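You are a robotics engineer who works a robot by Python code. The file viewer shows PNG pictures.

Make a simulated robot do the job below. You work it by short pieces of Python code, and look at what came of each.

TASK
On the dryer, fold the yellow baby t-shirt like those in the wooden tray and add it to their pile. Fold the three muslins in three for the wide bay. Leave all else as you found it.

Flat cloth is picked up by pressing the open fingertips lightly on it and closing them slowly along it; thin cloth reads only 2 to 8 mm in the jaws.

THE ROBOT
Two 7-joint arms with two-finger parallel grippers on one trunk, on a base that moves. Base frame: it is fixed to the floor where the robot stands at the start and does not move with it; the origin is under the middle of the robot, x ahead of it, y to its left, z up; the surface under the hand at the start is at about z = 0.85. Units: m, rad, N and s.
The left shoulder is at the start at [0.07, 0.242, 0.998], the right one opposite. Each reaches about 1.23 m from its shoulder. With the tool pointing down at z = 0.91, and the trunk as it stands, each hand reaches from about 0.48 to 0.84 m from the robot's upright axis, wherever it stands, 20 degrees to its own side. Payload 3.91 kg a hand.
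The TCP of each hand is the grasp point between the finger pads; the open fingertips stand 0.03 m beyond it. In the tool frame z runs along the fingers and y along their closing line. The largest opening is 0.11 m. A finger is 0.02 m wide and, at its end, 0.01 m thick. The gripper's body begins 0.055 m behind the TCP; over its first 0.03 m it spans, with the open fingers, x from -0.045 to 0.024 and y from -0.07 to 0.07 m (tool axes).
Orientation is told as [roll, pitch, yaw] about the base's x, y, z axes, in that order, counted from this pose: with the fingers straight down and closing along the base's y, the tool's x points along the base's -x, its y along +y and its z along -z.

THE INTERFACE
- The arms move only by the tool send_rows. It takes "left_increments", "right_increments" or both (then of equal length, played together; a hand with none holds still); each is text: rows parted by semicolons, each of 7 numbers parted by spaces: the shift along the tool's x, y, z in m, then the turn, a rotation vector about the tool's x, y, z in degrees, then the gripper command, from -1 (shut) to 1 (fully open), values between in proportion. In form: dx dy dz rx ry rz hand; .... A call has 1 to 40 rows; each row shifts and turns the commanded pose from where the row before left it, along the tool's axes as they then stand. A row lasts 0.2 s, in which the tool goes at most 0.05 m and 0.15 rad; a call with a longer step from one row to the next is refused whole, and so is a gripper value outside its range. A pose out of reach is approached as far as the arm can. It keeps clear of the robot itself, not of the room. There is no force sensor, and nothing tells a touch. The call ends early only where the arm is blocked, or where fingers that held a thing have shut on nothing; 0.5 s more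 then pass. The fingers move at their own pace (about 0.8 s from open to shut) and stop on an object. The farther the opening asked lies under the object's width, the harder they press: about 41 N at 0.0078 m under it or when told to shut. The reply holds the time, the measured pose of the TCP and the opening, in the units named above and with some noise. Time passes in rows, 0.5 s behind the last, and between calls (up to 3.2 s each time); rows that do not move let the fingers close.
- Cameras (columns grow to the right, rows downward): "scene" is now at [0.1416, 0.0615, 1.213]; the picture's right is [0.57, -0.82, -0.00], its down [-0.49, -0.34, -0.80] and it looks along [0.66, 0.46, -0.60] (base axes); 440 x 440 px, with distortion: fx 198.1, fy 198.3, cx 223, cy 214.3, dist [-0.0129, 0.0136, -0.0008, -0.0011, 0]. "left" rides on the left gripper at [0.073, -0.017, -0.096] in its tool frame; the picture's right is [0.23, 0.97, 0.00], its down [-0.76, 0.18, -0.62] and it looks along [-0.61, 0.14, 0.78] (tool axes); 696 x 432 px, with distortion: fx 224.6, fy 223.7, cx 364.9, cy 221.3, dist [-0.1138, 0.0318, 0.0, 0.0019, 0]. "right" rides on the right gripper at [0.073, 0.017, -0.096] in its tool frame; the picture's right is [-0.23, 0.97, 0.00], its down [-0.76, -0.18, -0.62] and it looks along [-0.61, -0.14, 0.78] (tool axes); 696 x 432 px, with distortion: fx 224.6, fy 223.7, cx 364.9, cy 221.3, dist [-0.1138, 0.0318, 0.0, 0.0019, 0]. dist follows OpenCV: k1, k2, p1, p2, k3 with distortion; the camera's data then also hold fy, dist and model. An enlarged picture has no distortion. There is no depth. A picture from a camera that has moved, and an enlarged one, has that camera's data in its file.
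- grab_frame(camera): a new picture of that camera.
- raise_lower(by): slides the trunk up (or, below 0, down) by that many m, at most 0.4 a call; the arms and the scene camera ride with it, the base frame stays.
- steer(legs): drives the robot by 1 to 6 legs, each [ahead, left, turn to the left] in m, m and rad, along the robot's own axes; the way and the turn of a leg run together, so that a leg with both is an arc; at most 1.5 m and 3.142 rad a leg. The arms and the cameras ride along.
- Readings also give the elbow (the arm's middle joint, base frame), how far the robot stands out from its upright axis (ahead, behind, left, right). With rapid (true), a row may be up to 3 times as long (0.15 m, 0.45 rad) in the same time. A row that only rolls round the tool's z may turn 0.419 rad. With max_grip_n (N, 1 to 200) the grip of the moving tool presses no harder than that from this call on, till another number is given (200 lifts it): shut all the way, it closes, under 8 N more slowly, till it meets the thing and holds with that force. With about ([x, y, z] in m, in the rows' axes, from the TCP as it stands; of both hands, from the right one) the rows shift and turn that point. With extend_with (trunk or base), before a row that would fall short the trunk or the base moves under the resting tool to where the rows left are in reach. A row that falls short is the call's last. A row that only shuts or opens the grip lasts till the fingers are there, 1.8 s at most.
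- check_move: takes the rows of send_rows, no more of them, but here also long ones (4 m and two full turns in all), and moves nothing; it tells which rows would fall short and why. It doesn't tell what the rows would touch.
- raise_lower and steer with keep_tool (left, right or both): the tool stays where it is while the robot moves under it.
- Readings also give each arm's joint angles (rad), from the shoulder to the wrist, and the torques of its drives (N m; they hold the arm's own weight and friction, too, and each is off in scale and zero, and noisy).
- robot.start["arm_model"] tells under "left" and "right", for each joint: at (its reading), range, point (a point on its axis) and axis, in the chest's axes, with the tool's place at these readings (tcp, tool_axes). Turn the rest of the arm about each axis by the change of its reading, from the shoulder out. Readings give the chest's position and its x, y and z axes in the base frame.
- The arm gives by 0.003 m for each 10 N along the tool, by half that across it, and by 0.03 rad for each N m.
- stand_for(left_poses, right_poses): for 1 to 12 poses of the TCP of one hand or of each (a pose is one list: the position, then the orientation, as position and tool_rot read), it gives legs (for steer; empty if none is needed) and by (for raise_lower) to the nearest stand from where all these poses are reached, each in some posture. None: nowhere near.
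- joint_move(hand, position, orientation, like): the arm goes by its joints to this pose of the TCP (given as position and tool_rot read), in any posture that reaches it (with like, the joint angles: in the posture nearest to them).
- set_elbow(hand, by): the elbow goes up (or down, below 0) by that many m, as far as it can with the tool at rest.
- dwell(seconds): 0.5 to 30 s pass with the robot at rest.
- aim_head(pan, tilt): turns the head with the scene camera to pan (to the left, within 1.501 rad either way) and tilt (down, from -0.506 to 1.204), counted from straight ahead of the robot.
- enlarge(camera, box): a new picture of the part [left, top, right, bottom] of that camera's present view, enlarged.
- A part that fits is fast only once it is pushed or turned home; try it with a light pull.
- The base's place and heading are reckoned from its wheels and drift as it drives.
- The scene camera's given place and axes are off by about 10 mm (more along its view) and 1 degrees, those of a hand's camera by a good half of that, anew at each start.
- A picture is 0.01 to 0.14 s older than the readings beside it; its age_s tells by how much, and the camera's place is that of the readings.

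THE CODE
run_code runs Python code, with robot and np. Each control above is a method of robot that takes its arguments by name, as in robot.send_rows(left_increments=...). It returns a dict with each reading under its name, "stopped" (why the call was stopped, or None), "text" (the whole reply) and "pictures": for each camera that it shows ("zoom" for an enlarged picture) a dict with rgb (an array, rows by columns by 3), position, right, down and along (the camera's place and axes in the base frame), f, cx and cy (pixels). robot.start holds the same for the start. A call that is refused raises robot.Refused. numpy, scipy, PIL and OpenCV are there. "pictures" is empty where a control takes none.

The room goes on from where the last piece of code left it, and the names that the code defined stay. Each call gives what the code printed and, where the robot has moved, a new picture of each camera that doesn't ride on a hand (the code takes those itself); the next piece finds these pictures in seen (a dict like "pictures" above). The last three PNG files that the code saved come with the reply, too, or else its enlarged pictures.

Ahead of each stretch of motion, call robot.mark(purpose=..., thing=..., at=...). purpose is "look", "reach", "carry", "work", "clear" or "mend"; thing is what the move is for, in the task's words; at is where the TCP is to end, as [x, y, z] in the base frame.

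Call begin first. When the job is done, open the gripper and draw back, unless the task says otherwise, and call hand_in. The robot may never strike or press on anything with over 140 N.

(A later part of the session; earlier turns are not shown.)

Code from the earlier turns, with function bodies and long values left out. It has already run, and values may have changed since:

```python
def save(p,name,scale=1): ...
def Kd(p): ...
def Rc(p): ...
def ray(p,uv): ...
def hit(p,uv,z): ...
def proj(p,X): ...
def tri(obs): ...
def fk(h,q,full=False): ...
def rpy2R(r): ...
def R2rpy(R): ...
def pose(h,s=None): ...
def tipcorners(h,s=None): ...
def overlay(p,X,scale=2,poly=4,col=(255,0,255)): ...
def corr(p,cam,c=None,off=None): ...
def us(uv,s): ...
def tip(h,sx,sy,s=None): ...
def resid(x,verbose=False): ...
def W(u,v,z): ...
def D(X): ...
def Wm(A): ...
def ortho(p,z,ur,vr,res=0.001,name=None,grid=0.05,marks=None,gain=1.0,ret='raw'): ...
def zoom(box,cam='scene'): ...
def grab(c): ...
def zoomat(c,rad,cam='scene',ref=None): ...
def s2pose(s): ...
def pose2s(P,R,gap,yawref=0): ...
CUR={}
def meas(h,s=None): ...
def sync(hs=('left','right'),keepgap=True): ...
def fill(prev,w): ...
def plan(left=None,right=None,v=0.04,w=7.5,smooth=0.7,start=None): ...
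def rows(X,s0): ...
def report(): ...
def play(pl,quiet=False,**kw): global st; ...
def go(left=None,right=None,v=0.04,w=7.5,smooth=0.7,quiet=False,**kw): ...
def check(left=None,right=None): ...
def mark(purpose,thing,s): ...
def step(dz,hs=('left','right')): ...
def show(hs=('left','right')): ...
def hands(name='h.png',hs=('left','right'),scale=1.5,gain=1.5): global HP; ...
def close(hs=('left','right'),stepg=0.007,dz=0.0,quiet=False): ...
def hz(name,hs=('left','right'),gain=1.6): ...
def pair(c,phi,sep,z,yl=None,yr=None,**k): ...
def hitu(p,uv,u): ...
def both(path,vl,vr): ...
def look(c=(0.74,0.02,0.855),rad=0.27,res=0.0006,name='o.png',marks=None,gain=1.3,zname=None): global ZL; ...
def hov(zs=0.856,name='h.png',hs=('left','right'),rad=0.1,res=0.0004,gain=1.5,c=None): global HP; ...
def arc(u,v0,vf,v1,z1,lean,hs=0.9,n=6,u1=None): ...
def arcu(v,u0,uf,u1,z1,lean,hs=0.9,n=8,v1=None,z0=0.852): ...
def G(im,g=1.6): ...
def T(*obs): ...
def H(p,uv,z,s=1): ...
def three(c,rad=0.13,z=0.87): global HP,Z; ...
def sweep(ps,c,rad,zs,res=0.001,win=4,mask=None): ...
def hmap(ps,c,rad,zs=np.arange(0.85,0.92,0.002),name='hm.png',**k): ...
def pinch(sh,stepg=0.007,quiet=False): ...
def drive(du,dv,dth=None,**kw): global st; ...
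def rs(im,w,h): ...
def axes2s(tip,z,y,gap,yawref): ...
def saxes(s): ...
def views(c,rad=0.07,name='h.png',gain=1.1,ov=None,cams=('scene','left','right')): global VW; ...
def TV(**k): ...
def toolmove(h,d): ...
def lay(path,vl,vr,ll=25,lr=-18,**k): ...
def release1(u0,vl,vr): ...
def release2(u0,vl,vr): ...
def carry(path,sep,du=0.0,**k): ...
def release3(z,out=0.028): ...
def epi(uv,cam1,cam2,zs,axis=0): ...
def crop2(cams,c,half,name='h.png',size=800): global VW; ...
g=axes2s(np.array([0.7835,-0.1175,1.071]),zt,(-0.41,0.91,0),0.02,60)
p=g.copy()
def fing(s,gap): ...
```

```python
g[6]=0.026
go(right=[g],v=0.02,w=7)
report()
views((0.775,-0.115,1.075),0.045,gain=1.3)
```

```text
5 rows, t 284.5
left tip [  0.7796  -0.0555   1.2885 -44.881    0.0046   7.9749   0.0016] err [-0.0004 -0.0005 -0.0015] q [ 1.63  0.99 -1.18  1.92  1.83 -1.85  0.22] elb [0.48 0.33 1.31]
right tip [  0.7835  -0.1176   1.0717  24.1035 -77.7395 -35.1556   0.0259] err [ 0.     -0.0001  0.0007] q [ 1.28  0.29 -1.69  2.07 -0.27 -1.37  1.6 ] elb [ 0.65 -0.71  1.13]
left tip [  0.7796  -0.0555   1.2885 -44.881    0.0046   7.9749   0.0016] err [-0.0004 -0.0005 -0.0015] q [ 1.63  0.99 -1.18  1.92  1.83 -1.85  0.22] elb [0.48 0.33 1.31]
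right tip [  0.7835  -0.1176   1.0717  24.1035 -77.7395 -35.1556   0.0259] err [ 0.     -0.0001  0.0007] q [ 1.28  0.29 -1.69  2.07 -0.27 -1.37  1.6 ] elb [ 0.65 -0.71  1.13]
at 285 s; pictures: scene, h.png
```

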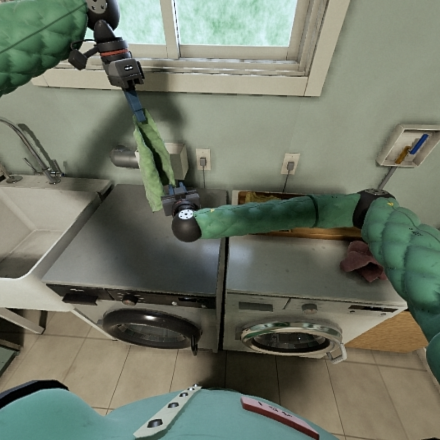

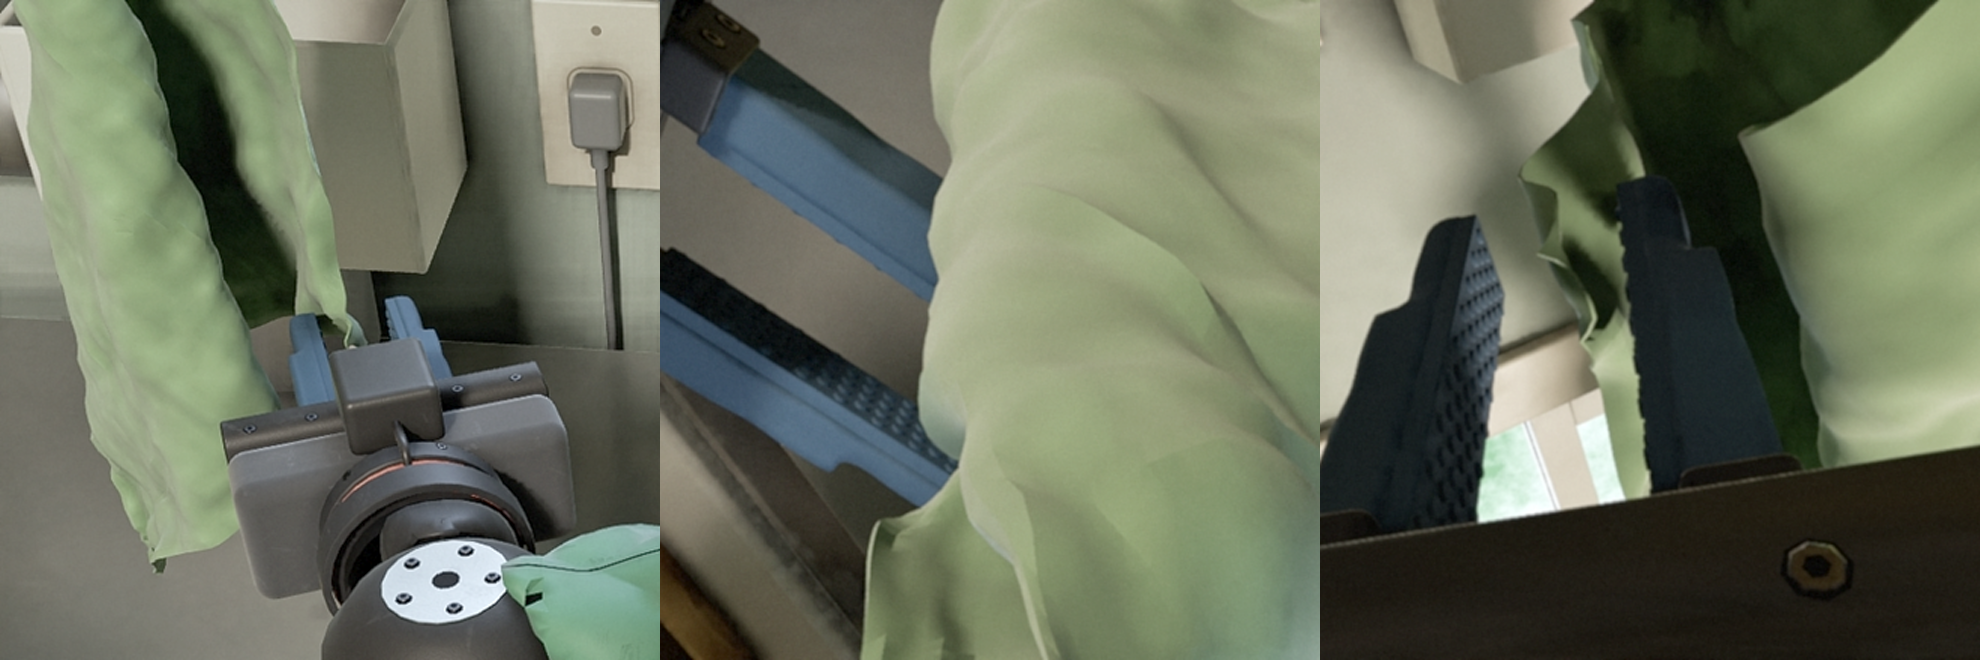

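```python
pinch({'right':(0,0)},stepg=0.006)
report()
views((0.775,-0.115,1.075),0.045,gain=1.3)
```

```text
7 rows, t 287.9
left tip [  0.7797  -0.0553   1.2884 -44.881    0.0046   7.9749   0.0016] err [-0.0003 -0.0003 -0.0016] q [ 1.63  0.99 -1.18  1.92  1.83 -1.85  0.22] elb [0.48 0.33 1.31]
right tip [  0.7834  -0.1169   1.0714  24.5998 -77.9374 -35.407    0.0016] err [-0.0001  0.0006  0.0004] q [ 1.28  0.28 -1.69  2.07 -0.28 -1.37  1.59] elb [ 0.65 -0.7   1.12]
left tip [  0.7797  -0.0553   1.2884 -44.881    0.0046   7.9749   0.0016] err [-0.0003 -0.0003 -0.0016] q [ 1.63  0.99 -1.18  1.92  1.83 -1.85  0.22] elb [0.48 0.33 1.31]
right tip [  0.7834  -0.1169   1.0714  24.5998 -77.9374 -35.407    0.0016] err [-0.0001  0.0006  0.0004] q [ 1.28  0.28 -1.69  2.07 -0.28 -1.37  1.59] elb [ 0.65 -0.7   1.12]
at 288 s; pictures: scene, h.png
```

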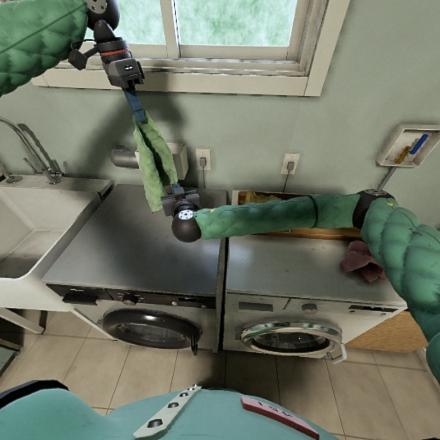

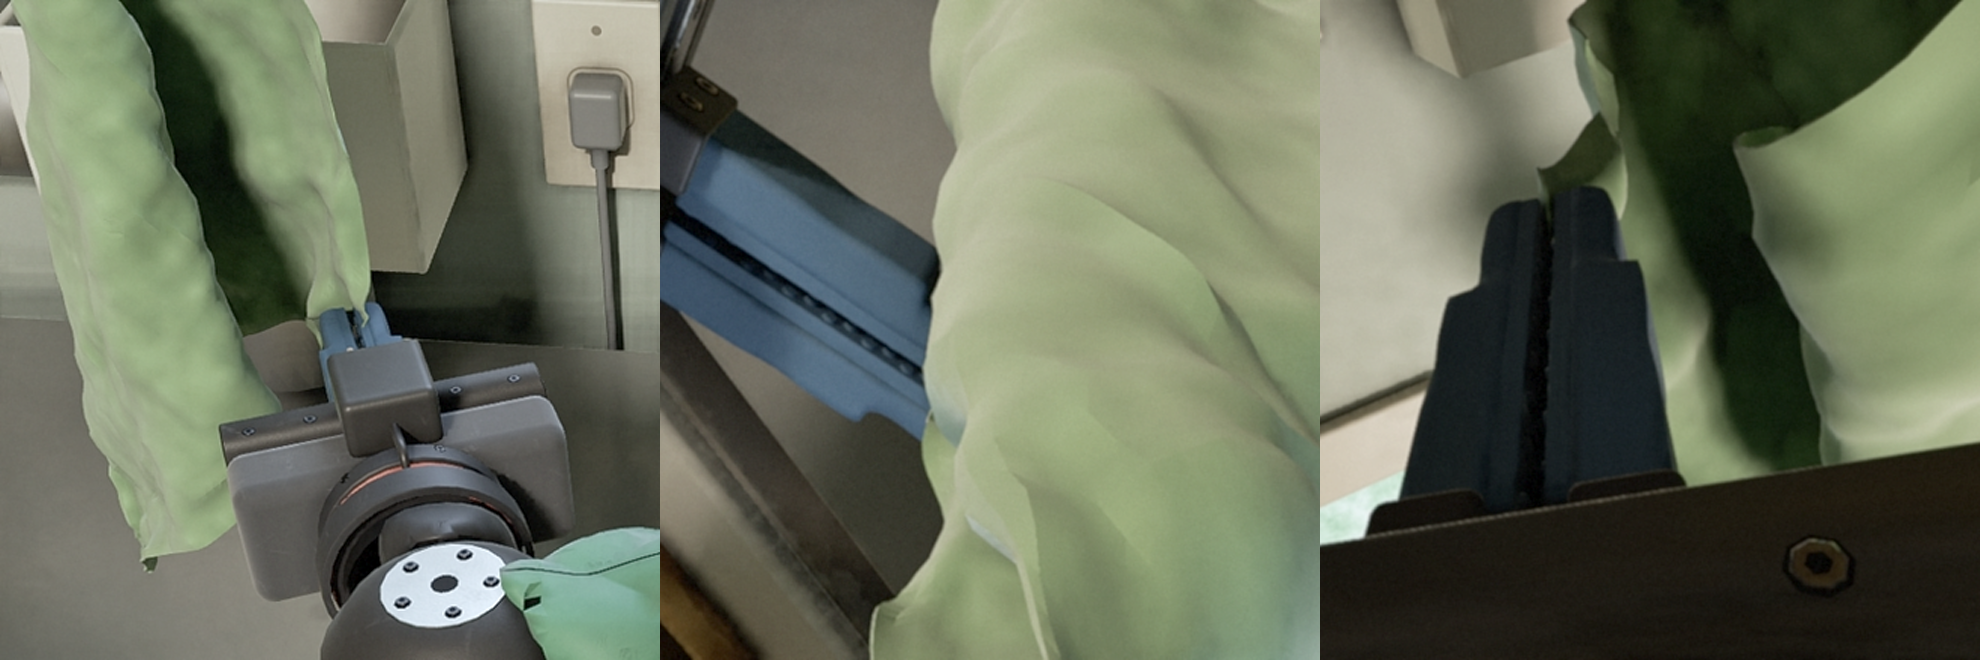

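```python
CUR['right'][6]=0
L0=CUR['left'].copy(); R0=CUR['right'].copy()
L1=np.array([0.86,0.002,1.19,-90,0,25,0]); R1=np.array([0.86,-0.232,1.19,90,0,-18,0])
Lw=[];Rw=[]
for f in (0.25,0.5,0.75,1):
    l=L0+(L1-L0)*f; r=R0+(R1-R0)*f
    m=(l[:3]+r[:3])/2; d=l[:3]-r[:3]; n=np.linalg.norm(d); dd=[0.215,0.212,0.22,0.234][len(Lw)]
    l[:3]=m+d/n*dd/2; r[:3]=m-d/n*dd/2; Lw.append(l); Rw.append(r); print(l.round(3),r.round(3))
check(Lw,Rw)
```

```text
[  0.8    -0.035   1.273 -56.25    0.     12.25    0.   ] [  0.803  -0.151   1.092  40.69  -58.408 -30.816   0.   ]
[  0.82   -0.015   1.248 -67.5     0.     16.5     0.   ] [  0.822  -0.186   1.122  57.127 -38.939 -26.544   0.   ]
[  0.84   -0.002   1.218 -78.75    0.     20.75    0.   ] [  0.841  -0.214   1.157  73.563 -19.469 -22.272   0.   ]
[  0.86    0.002   1.19  -90.      0.     25.      0.   ] [  0.86   -0.232   1.19   90.      0.    -18.      0.   ]
every row is in reach
at 288 s; pictures: scene
```

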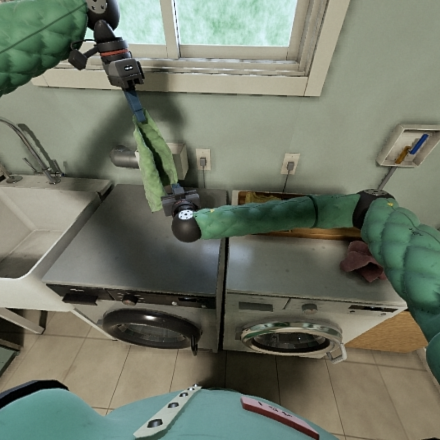

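```python
mark('work','green muslin',R1)
go(Lw,Rw,v=0.03,w=7)
views((0.86,-0.115,1.08),0.19,gain=1.2)
```

```text
17 rows, t 292.3
left tip [  0.8599   0.0012   1.1887 -89.7321   0.0456  24.695    0.0016] err [-0.0001 -0.0008 -0.0013] q [ 1.39  1.06 -1.1   1.74  1.86 -1.61 -0.84] elb [0.45 0.35 1.24]
right tip [  0.8602  -0.2308   1.19    90.1365   0.2648 -18.2195   0.0016] err [0.0002 0.0012 0.    ] q [ 1.79  0.39 -1.63  1.64  1.88 -1.28 -0.36] elb [ 0.65 -0.76  1.39]
at 293 s; pictures: scene, h.png
```

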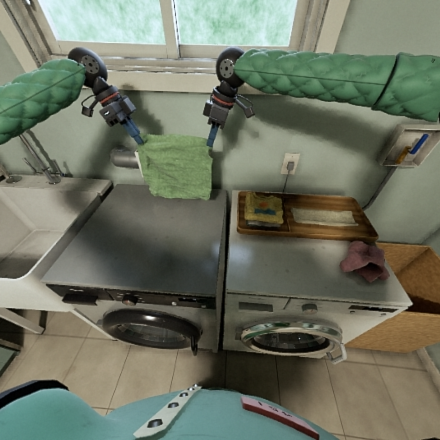

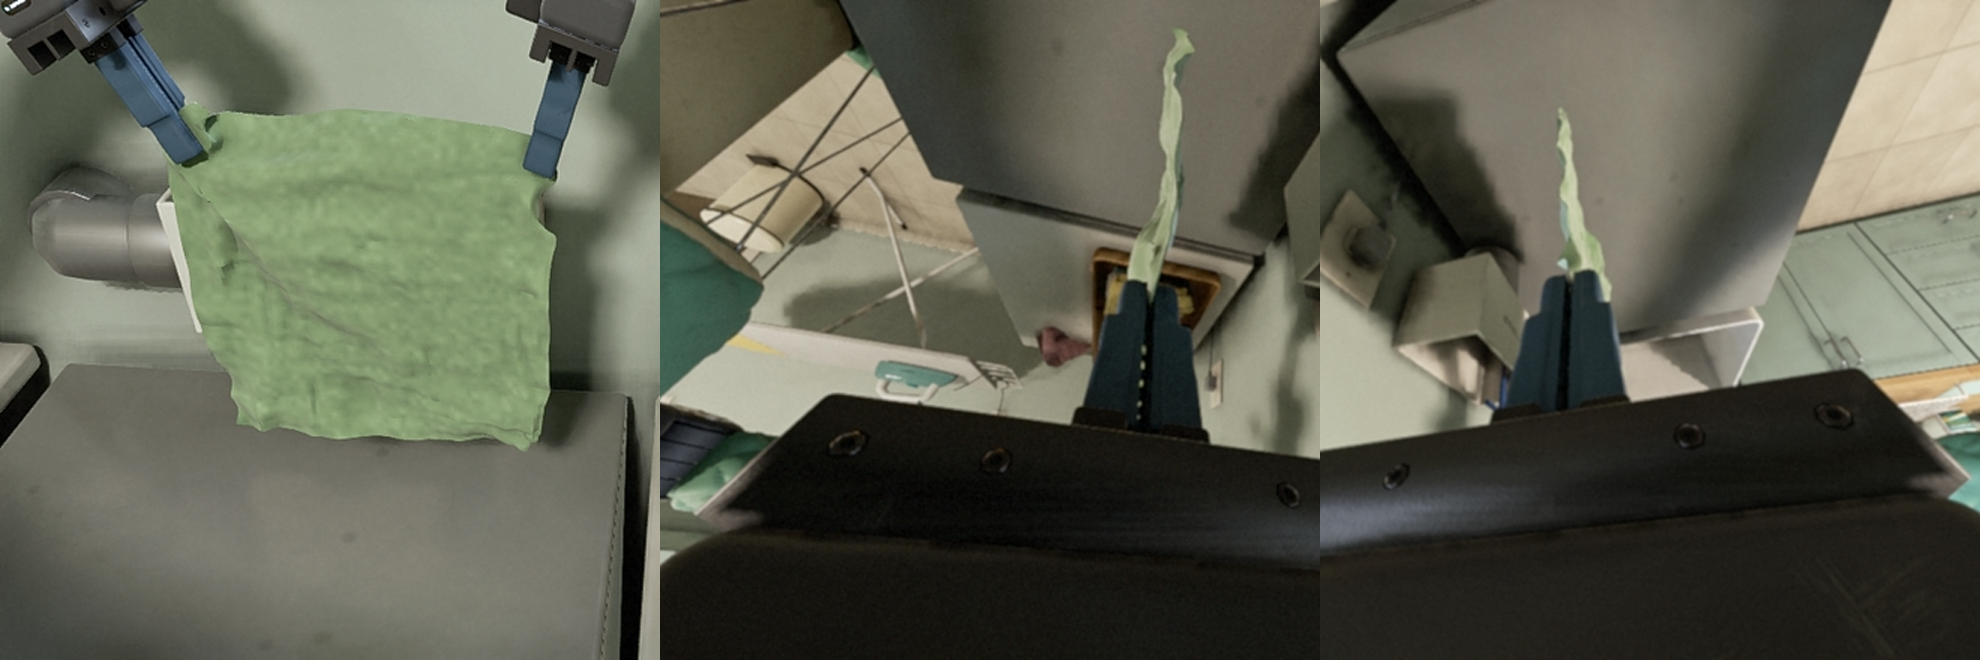

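```python
ps=VW['scene']
for uv in [(190,102),(170,170),(220,112),(360,110),(530,136),(556,180),(556,238),(550,380),(528,449),(400,438),(238,422),(200,310),(190,161),(541,176)]:
    print(uv,np.round(hitu(ps,uv,0.86),3))
views((0.86,0.0,1.19),0.05,gain=1.3,name='a.png',cams=('scene','right'))
views((0.86,-0.23,1.19),0.05,gain=1.3,name='b.png',cams=('scene','left'))
```

```text
(190, 102) [[ 0.86  -0.006  1.221]]
(170, 170) [[0.86  0.021 1.174]]
(220, 112) [[ 0.86  -0.024  1.215]]
(360, 110) [[ 0.86  -0.117  1.221]]
(530, 136) [[ 0.86  -0.226  1.209]]
(556, 180) [[ 0.86  -0.242  1.181]]
(556, 238) [[ 0.86  -0.24   1.139]]
(550, 380) [[ 0.86  -0.233  1.02 ]]
(528, 449) [[ 0.86  -0.213  0.949]]
(400, 438) [[ 0.86  -0.107  0.952]]
(238, 422) [[0.86  0.028 0.958]]
(200, 310) [[0.86  0.031 1.064]]
(190, 161) [[0.86  0.005 1.181]]
(541, 176) [[ 0.86  -0.232  1.183]]
at 293 s; pictures: a.png, b.png
```

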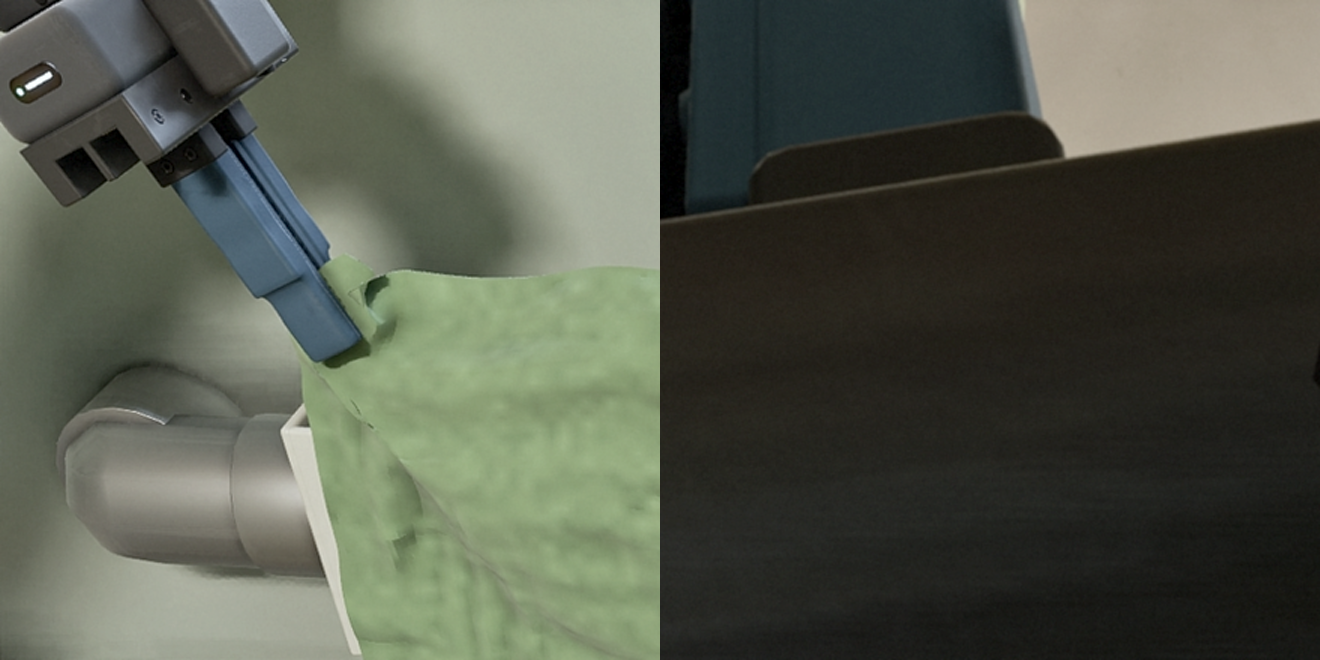

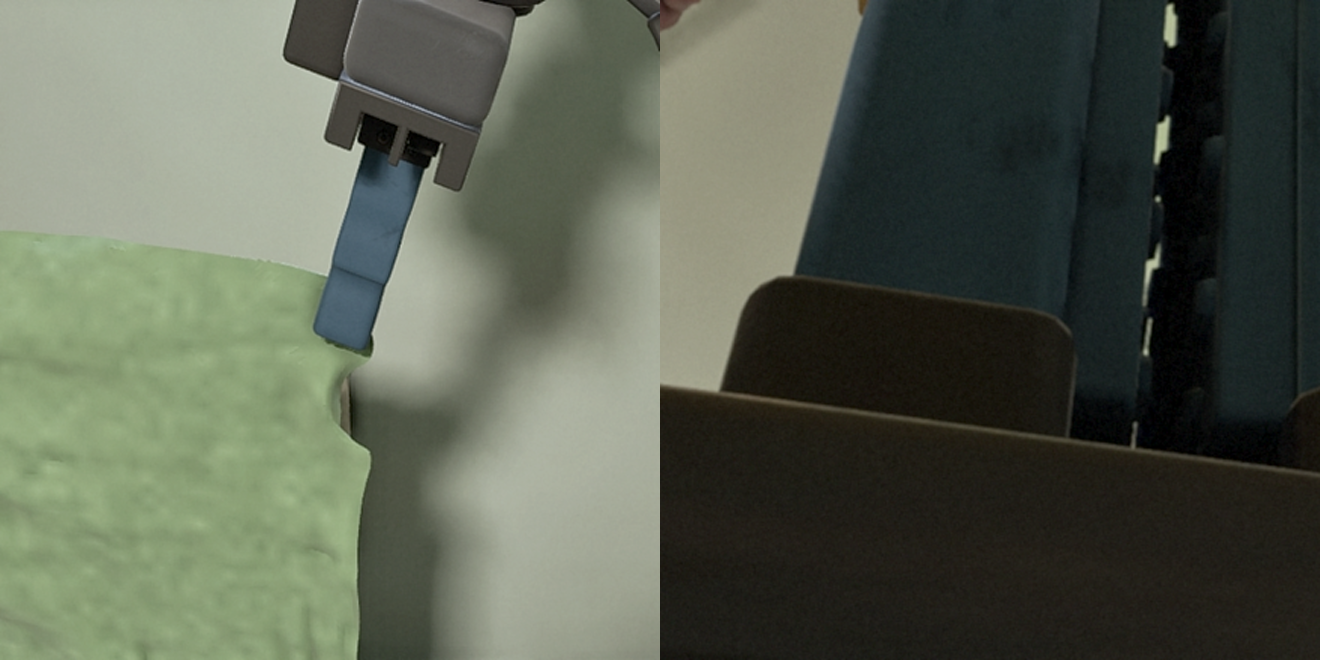

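```python
mark('work','green muslin',[0.69,-0.228,0.888])
lay([(0.918,1.112,-8),(0.865,1.062,-10),(0.69,0.888,-15)],0.012,-0.228,v=0.03)
look((0.78,-0.11,0.853),0.2,0.0005,zname='z.png')
```

```text
16 rows, t 296.6
left tip [  0.6887   0.0104   0.8867 -90.1425 -14.5263  25.1378   0.0016] err [-0.0013 -0.0016 -0.0013] q [ 0.88  1.39 -1.24  2.18  1.4  -0.86 -0.83] elb [0.27 0.43 1.2 ]
right tip [  0.69    -0.2275   0.8884  89.9611 -14.9199 -18.0198   0.0016] err [0.     0.0005 0.0004] q [ 1.55  0.41 -1.93  2.09  1.   -1.    0.29] elb [ 0.65 -0.77  1.25]
at 297 s; pictures: scene, o.png, z.png
```

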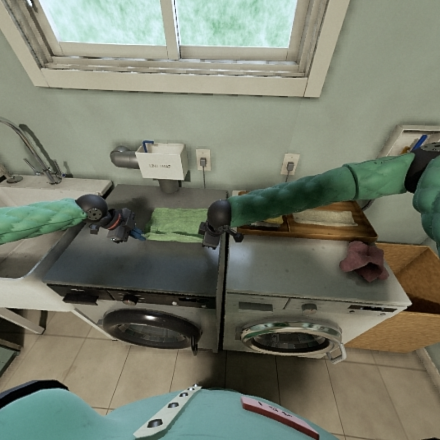

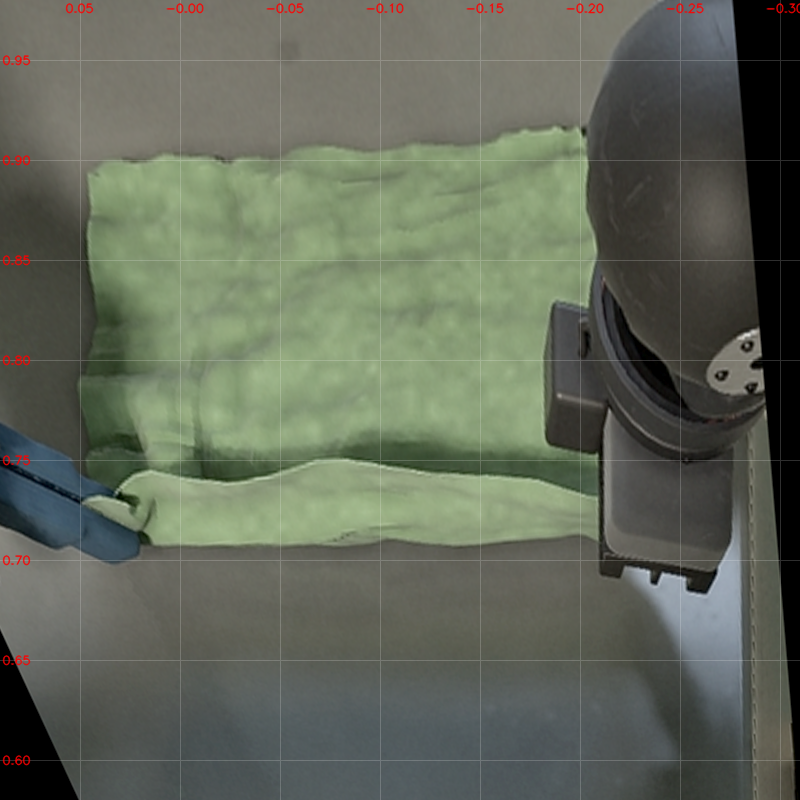

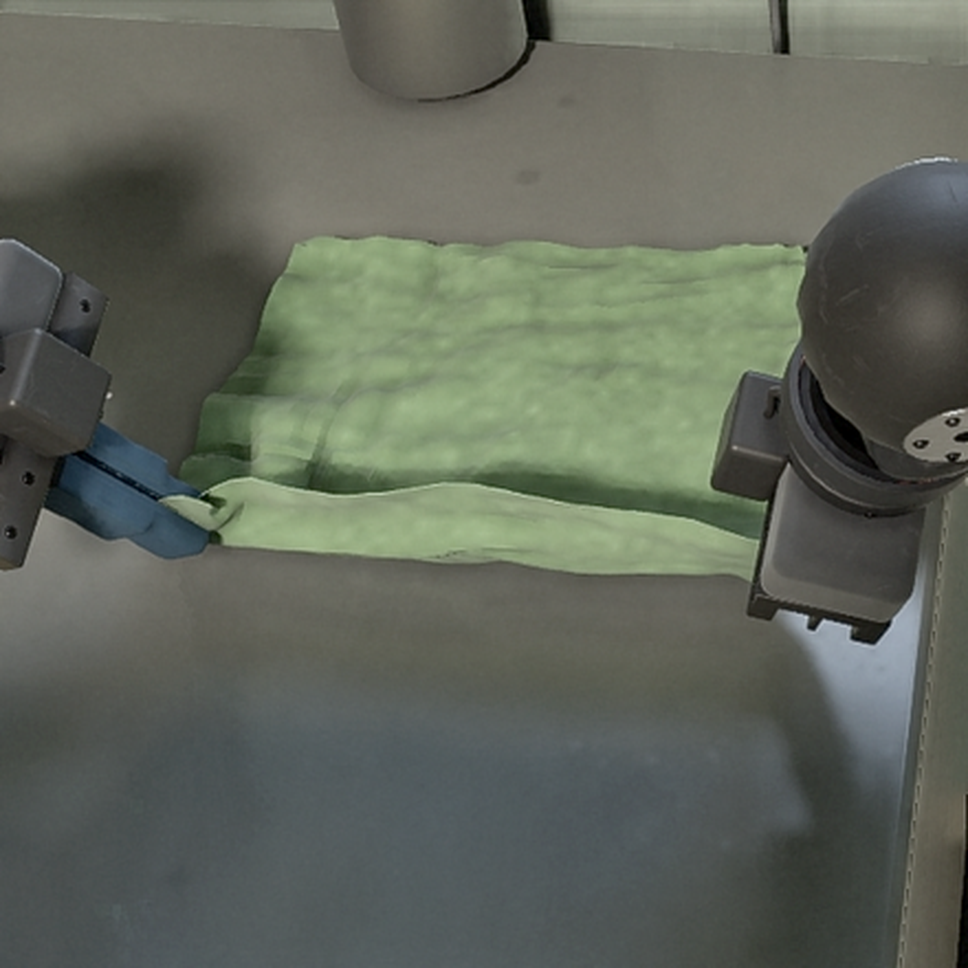

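```python
hov(0.853,rad=0.15,res=0.0005,c={'left':(0.80,-0.02),'right':(0.80,-0.19)})
```

```text
at 297 s; pictures: h.png
```

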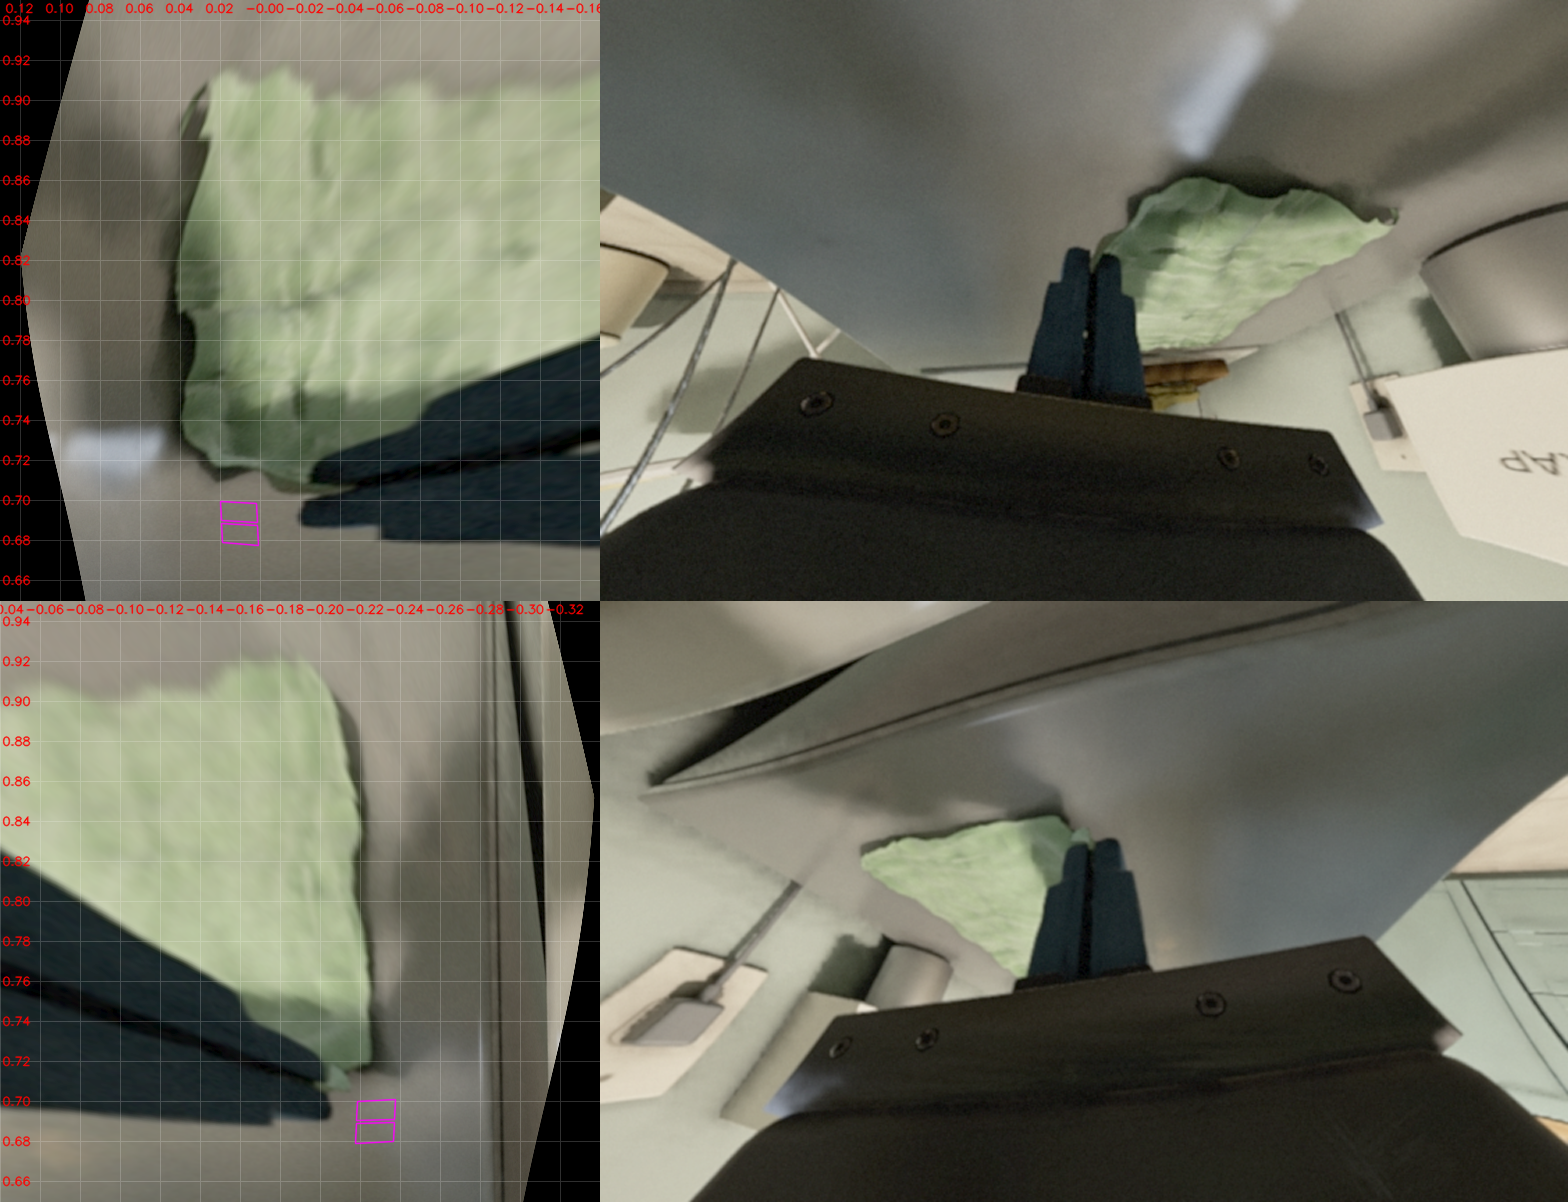

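```python
mark('work','green muslin',[0.783,-0.218,0.866])
PL=[(0.707,0.014,0.900,-5),(0.732,0.018,0.900,5),(0.754,0.021,0.886,15),(0.764,0.022,0.866,22)]
PR=[(0.712,-0.226,0.908,-5),(0.742,-0.222,0.910,5),(0.770,-0.219,0.891,15),(0.783,-0.218,0.866,22)]
go(left=[[a[0],a[1],a[2],-90,a[3],22] for a in PL],right=[[a[0],a[1],a[2],90,a[3],-15] for a in PR],v=0.018,smooth=0.5)
look((0.80,-0.1,0.856),0.2,0.0005,zname='z.png')
hov(0.857,rad=0.12,res=0.0004,c={'left':(0.80,-0.02),'right':(0.80,-0.19)})
```

```text
9 rows, t 298.9
left tip [  0.763    0.0214   0.8659 -89.9349  22.1972  21.7985   0.0019] err [-0.001  -0.0006 -0.0001] q [ 1.06  1.08 -1.29  1.71  1.84 -1.52 -0.99] elb [0.41 0.36 1.15]
right tip [  0.7829  -0.2168   0.8666  90.2971  22.0685 -15.2833   0.0016] err [-0.0001  0.0012  0.0006] q [ 1.44  0.31 -1.79  1.54  1.93 -1.21 -0.48] elb [ 0.66 -0.72  1.2 ]
at 299 s; pictures: scene, o.png, z.png, h.png
```

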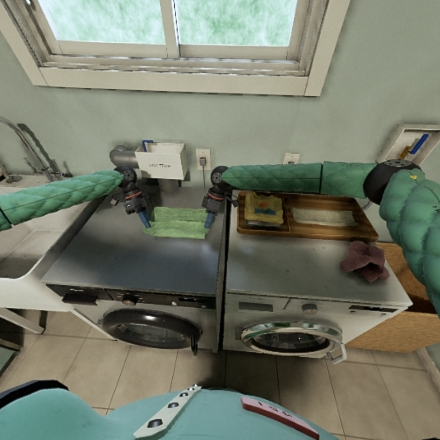

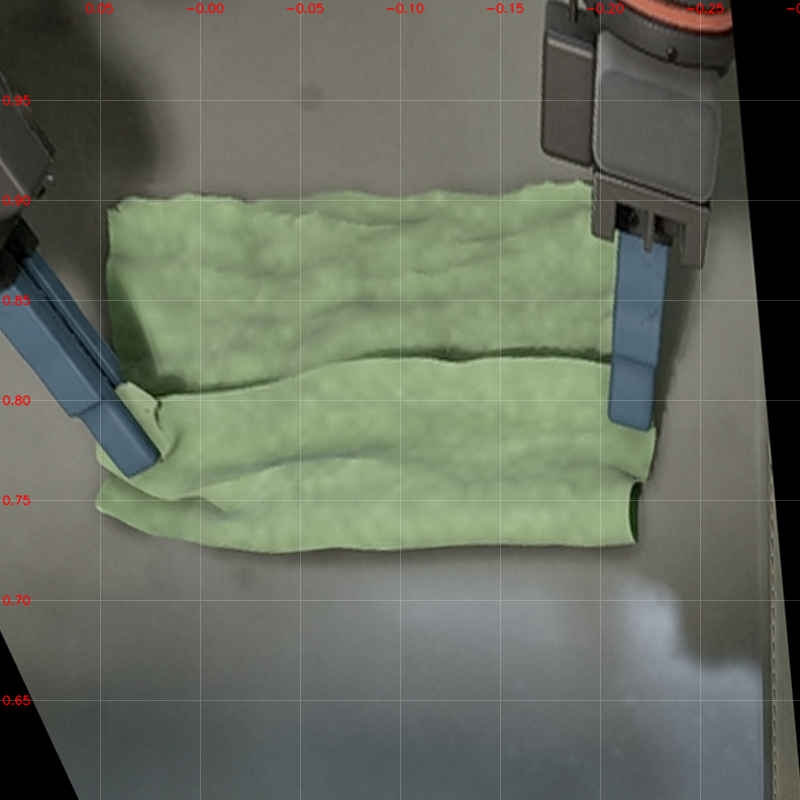

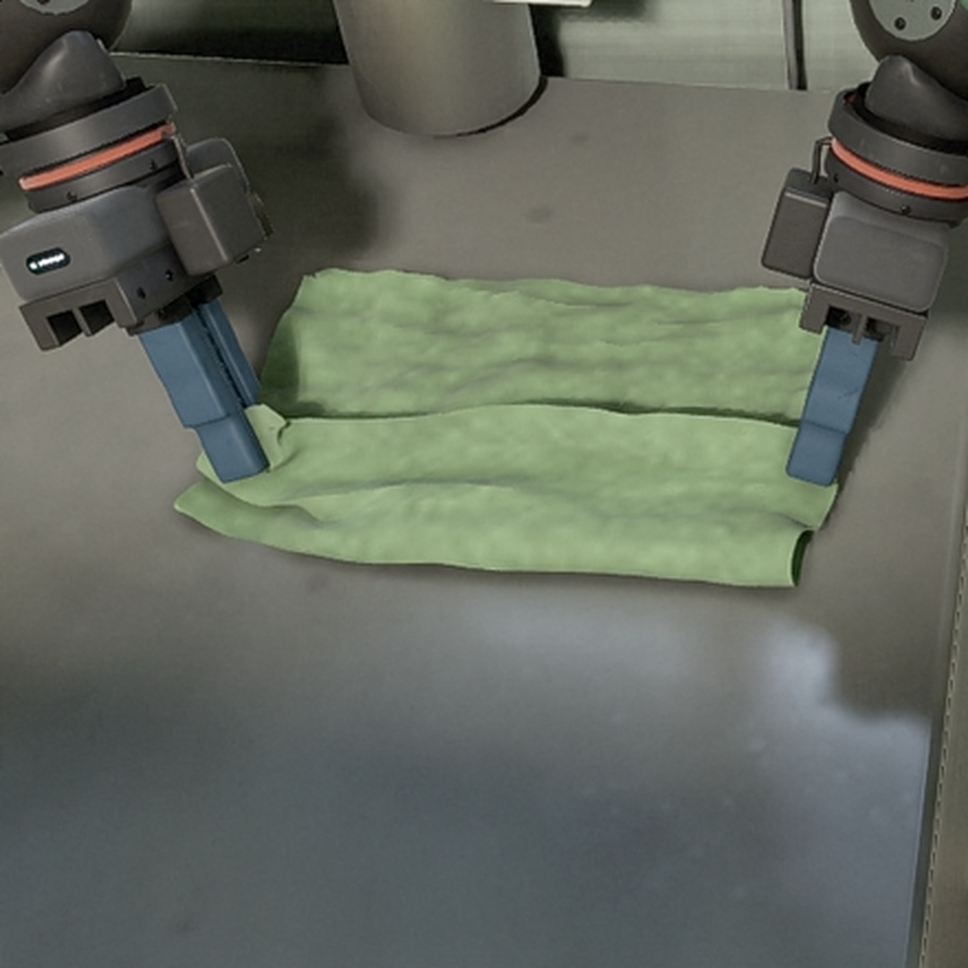

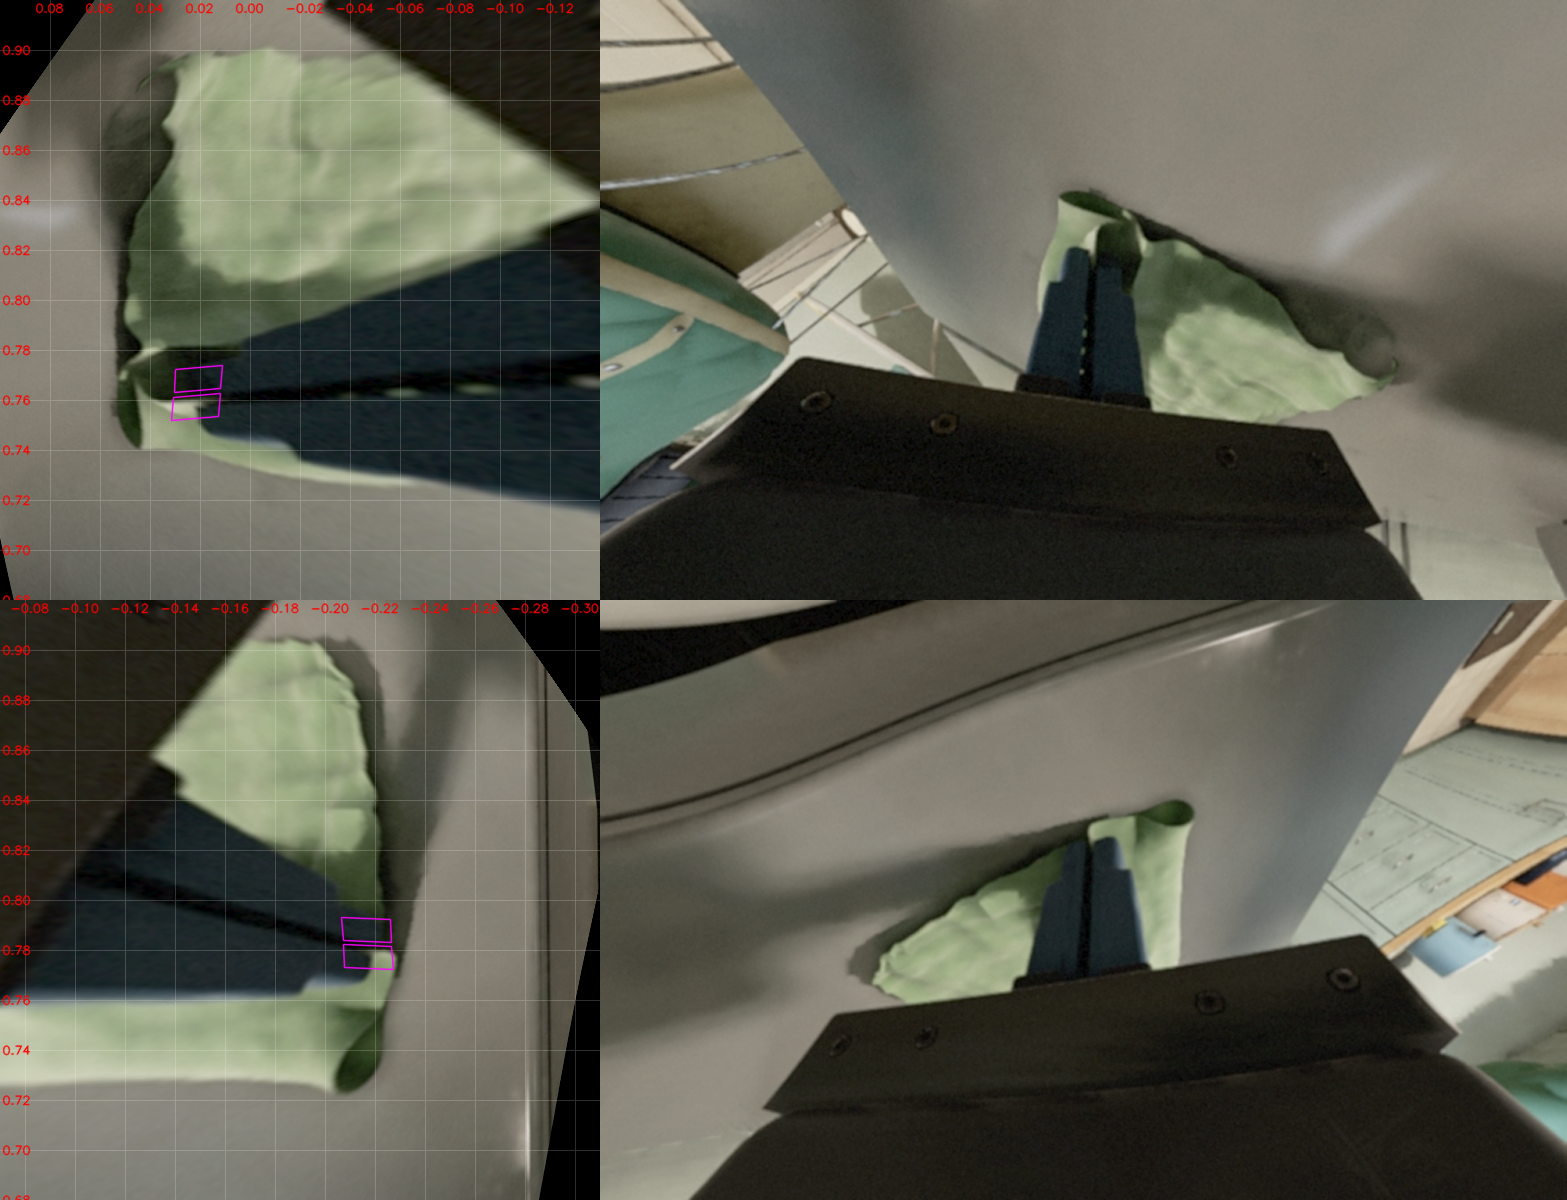

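```python
def release1b(ul,ur,vl,vr):
    path=[(0,0.866,22,0.0),(0.010,0.868,14,0.022),(0.028,0.871,6,0.028),(0.05,0.89,0,0.032)]
    go(left=[[ul+p[0],vl,p[1],-90,p[2],l,p[3]] for p,l in zip(path,(22,18,12,5))],right=[[ur+p[0],vr,p[1],90,p[2],l,p[3]] for p,l in zip(path,(-15,-12,-8,-3))],v=[0.007,0.007,0.012,0.02],smooth=0.4,quiet=True)
mark('clear','green muslin',[0.833,-0.218,0.89])
release1b(0.773,0.784,0.023,-0.218)
mark('reach','green muslin far corners',[0.891,-0.197,0.848])
go(left=[[0.885,0.022,0.888,-90,0,0,0.032]],right=[[0.891,-0.197,0.888,90,0,0,0.032]],v=0.025)
look((0.80,-0.1,0.856),0.2,0.0005,zname='z.png')
hov(0.855,rad=0.1,res=0.0004)
```

```text
5 rows, t 302.4
left tip [  0.8846   0.0211   0.8866 -90.0951   0.4009  -0.1153   0.0308] err [-0.0004 -0.0009 -0.0014] q [ 1.2   0.96 -1.36  1.68  1.34 -1.5  -0.85] elb [0.48 0.32 1.16]
right tip [ 0.8908 -0.1958  0.8877 90.0998  0.1148 -0.1144  0.0308] err [-0.0002  0.0012 -0.0003] q [ 1.6   0.14 -1.92  1.41  1.65 -1.22 -0.34] elb [ 0.69 -0.63  1.28]
at 302 s; pictures: scene, o.png, z.png, h.png
```

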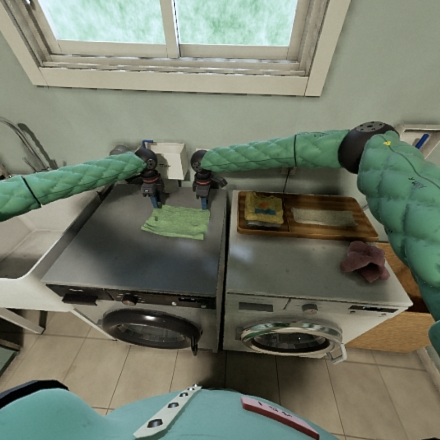

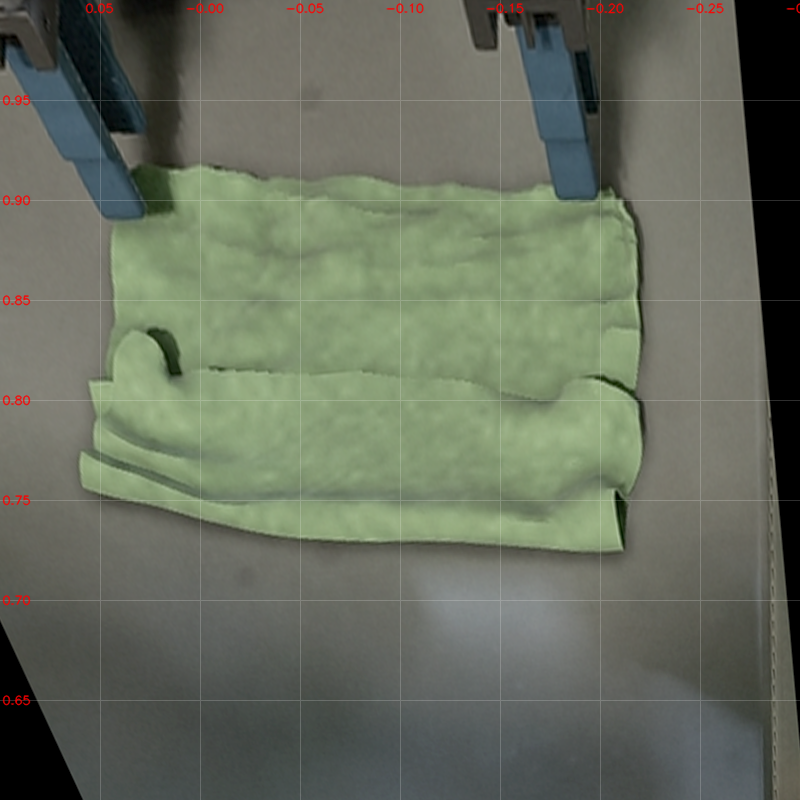

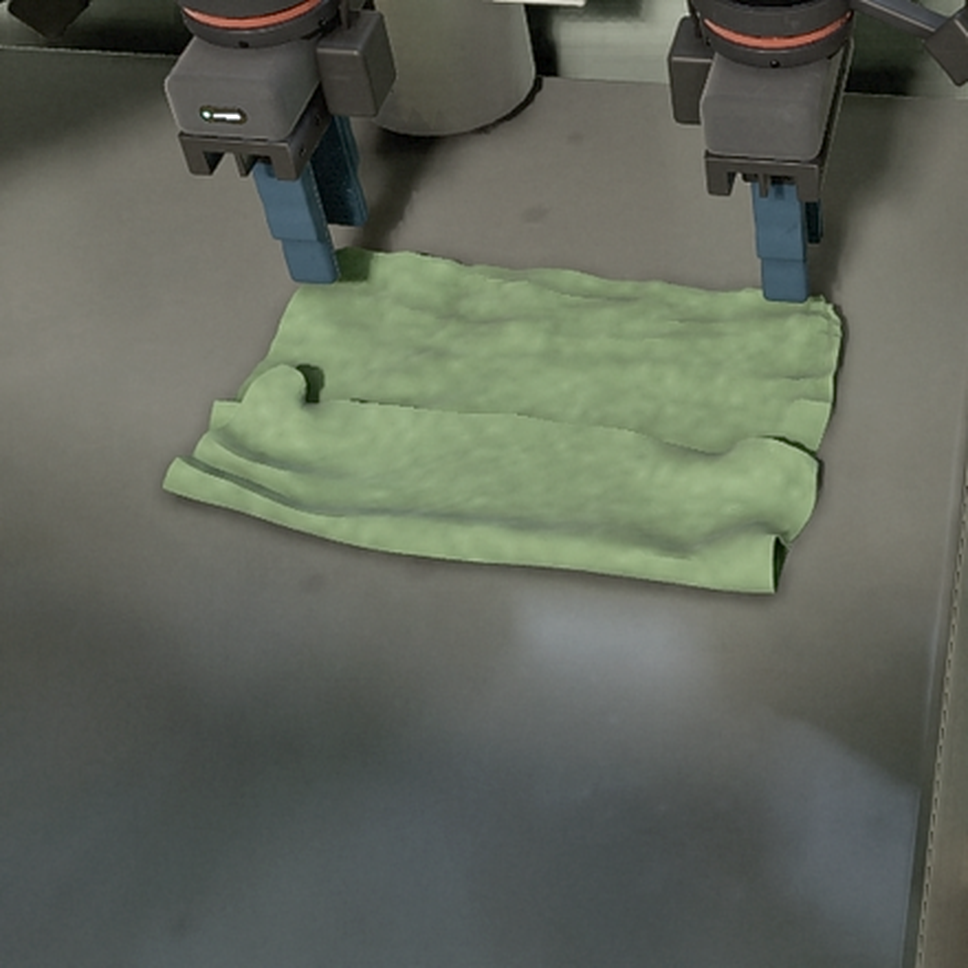

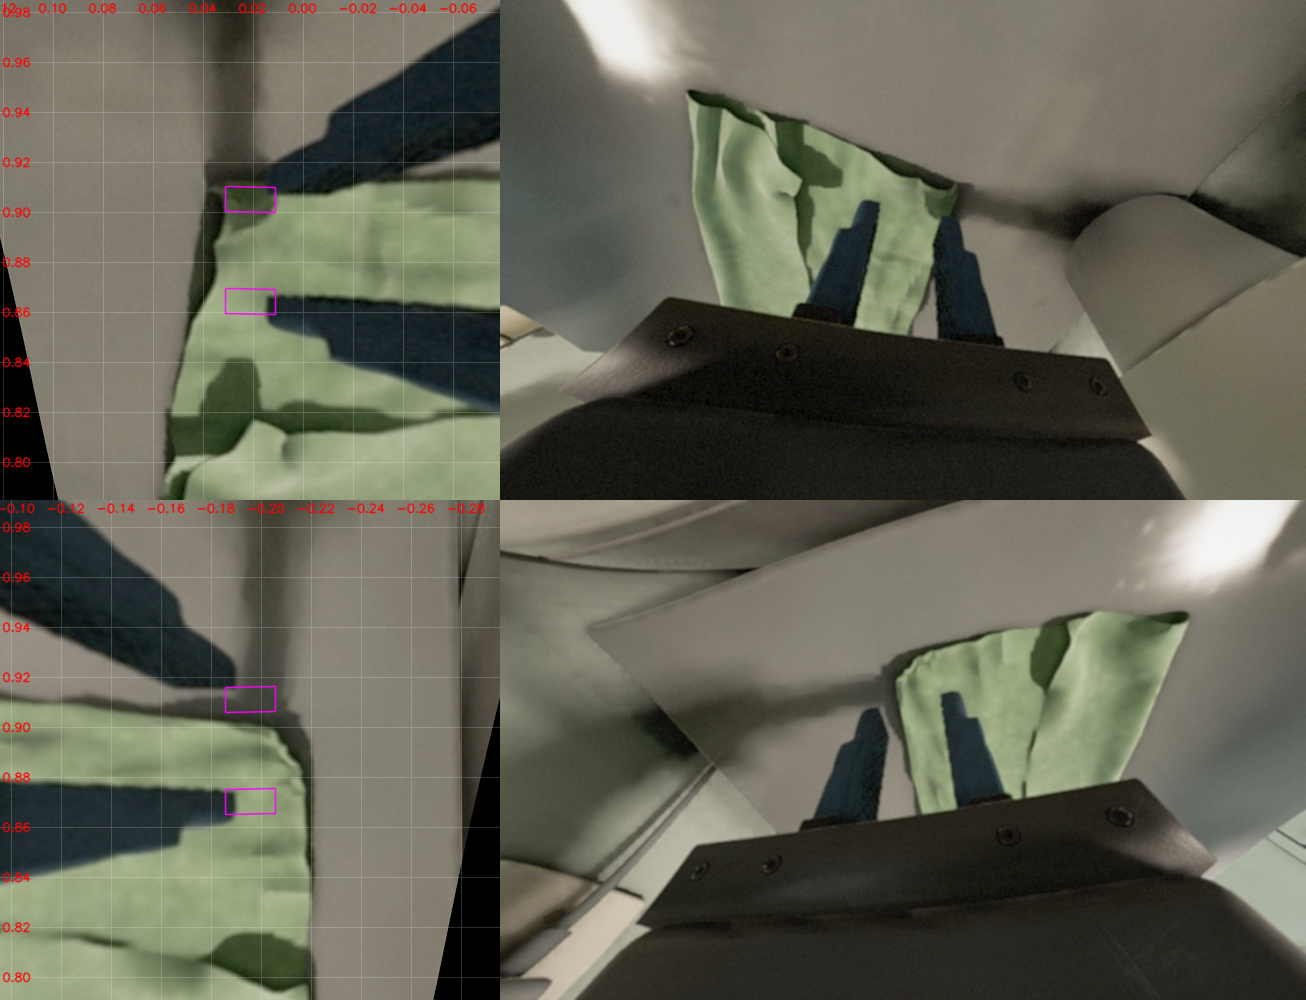

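```python
mark('reach','green muslin far corners',[0.889,-0.203,0.848])
go(left=[[0.898,0.021,0.868],[0.898,0.021,0.849]],right=[[0.889,-0.204,0.868],[0.889,-0.204,0.848]],v=0.015,smooth=0.4)
pinch({'left':(-0.014,0),'right':(-0.014,0)})
hz('h.png',('left','right'))
look((0.80,-0.1,0.856),0.2,0.0005,zname='z.png')
```

```text
4 rows, t 303.7
left tip [  0.8969   0.0204   0.8512 -90.0952   0.2863  -0.1151   0.0305] err [-0.0011 -0.0006  0.0022] q [ 1.16  0.92 -1.37  1.62  1.31 -1.46 -0.87] elb [0.49 0.31 1.15]
right tip [ 0.8891 -0.2026  0.8502 90.0997  0.0003 -0.1719  0.0308] err [0.0001 0.0014 0.0022] q [ 1.56  0.14 -1.95  1.39  1.62 -1.19 -0.35] elb [ 0.69 -0.63  1.26]
7 rows, t 305.2
left tip [  0.8843   0.0207   0.8513 -90.2101  -0.0008  -0.2292   0.0024] err [ 0.0003 -0.0003  0.0023] q [ 1.15  0.94 -1.36  1.66  1.31 -1.45 -0.86] elb [0.48 0.31 1.15]
right tip [ 0.8755 -0.203   0.8502 90.0997 -0.1146 -0.0002  0.0019] err [0.0005 0.001  0.0022] q [ 1.56  0.15 -1.95  1.43  1.61 -1.19 -0.31] elb [ 0.69 -0.64  1.26]
at 305 s; pictures: scene, h.png, o.png, z.png
```

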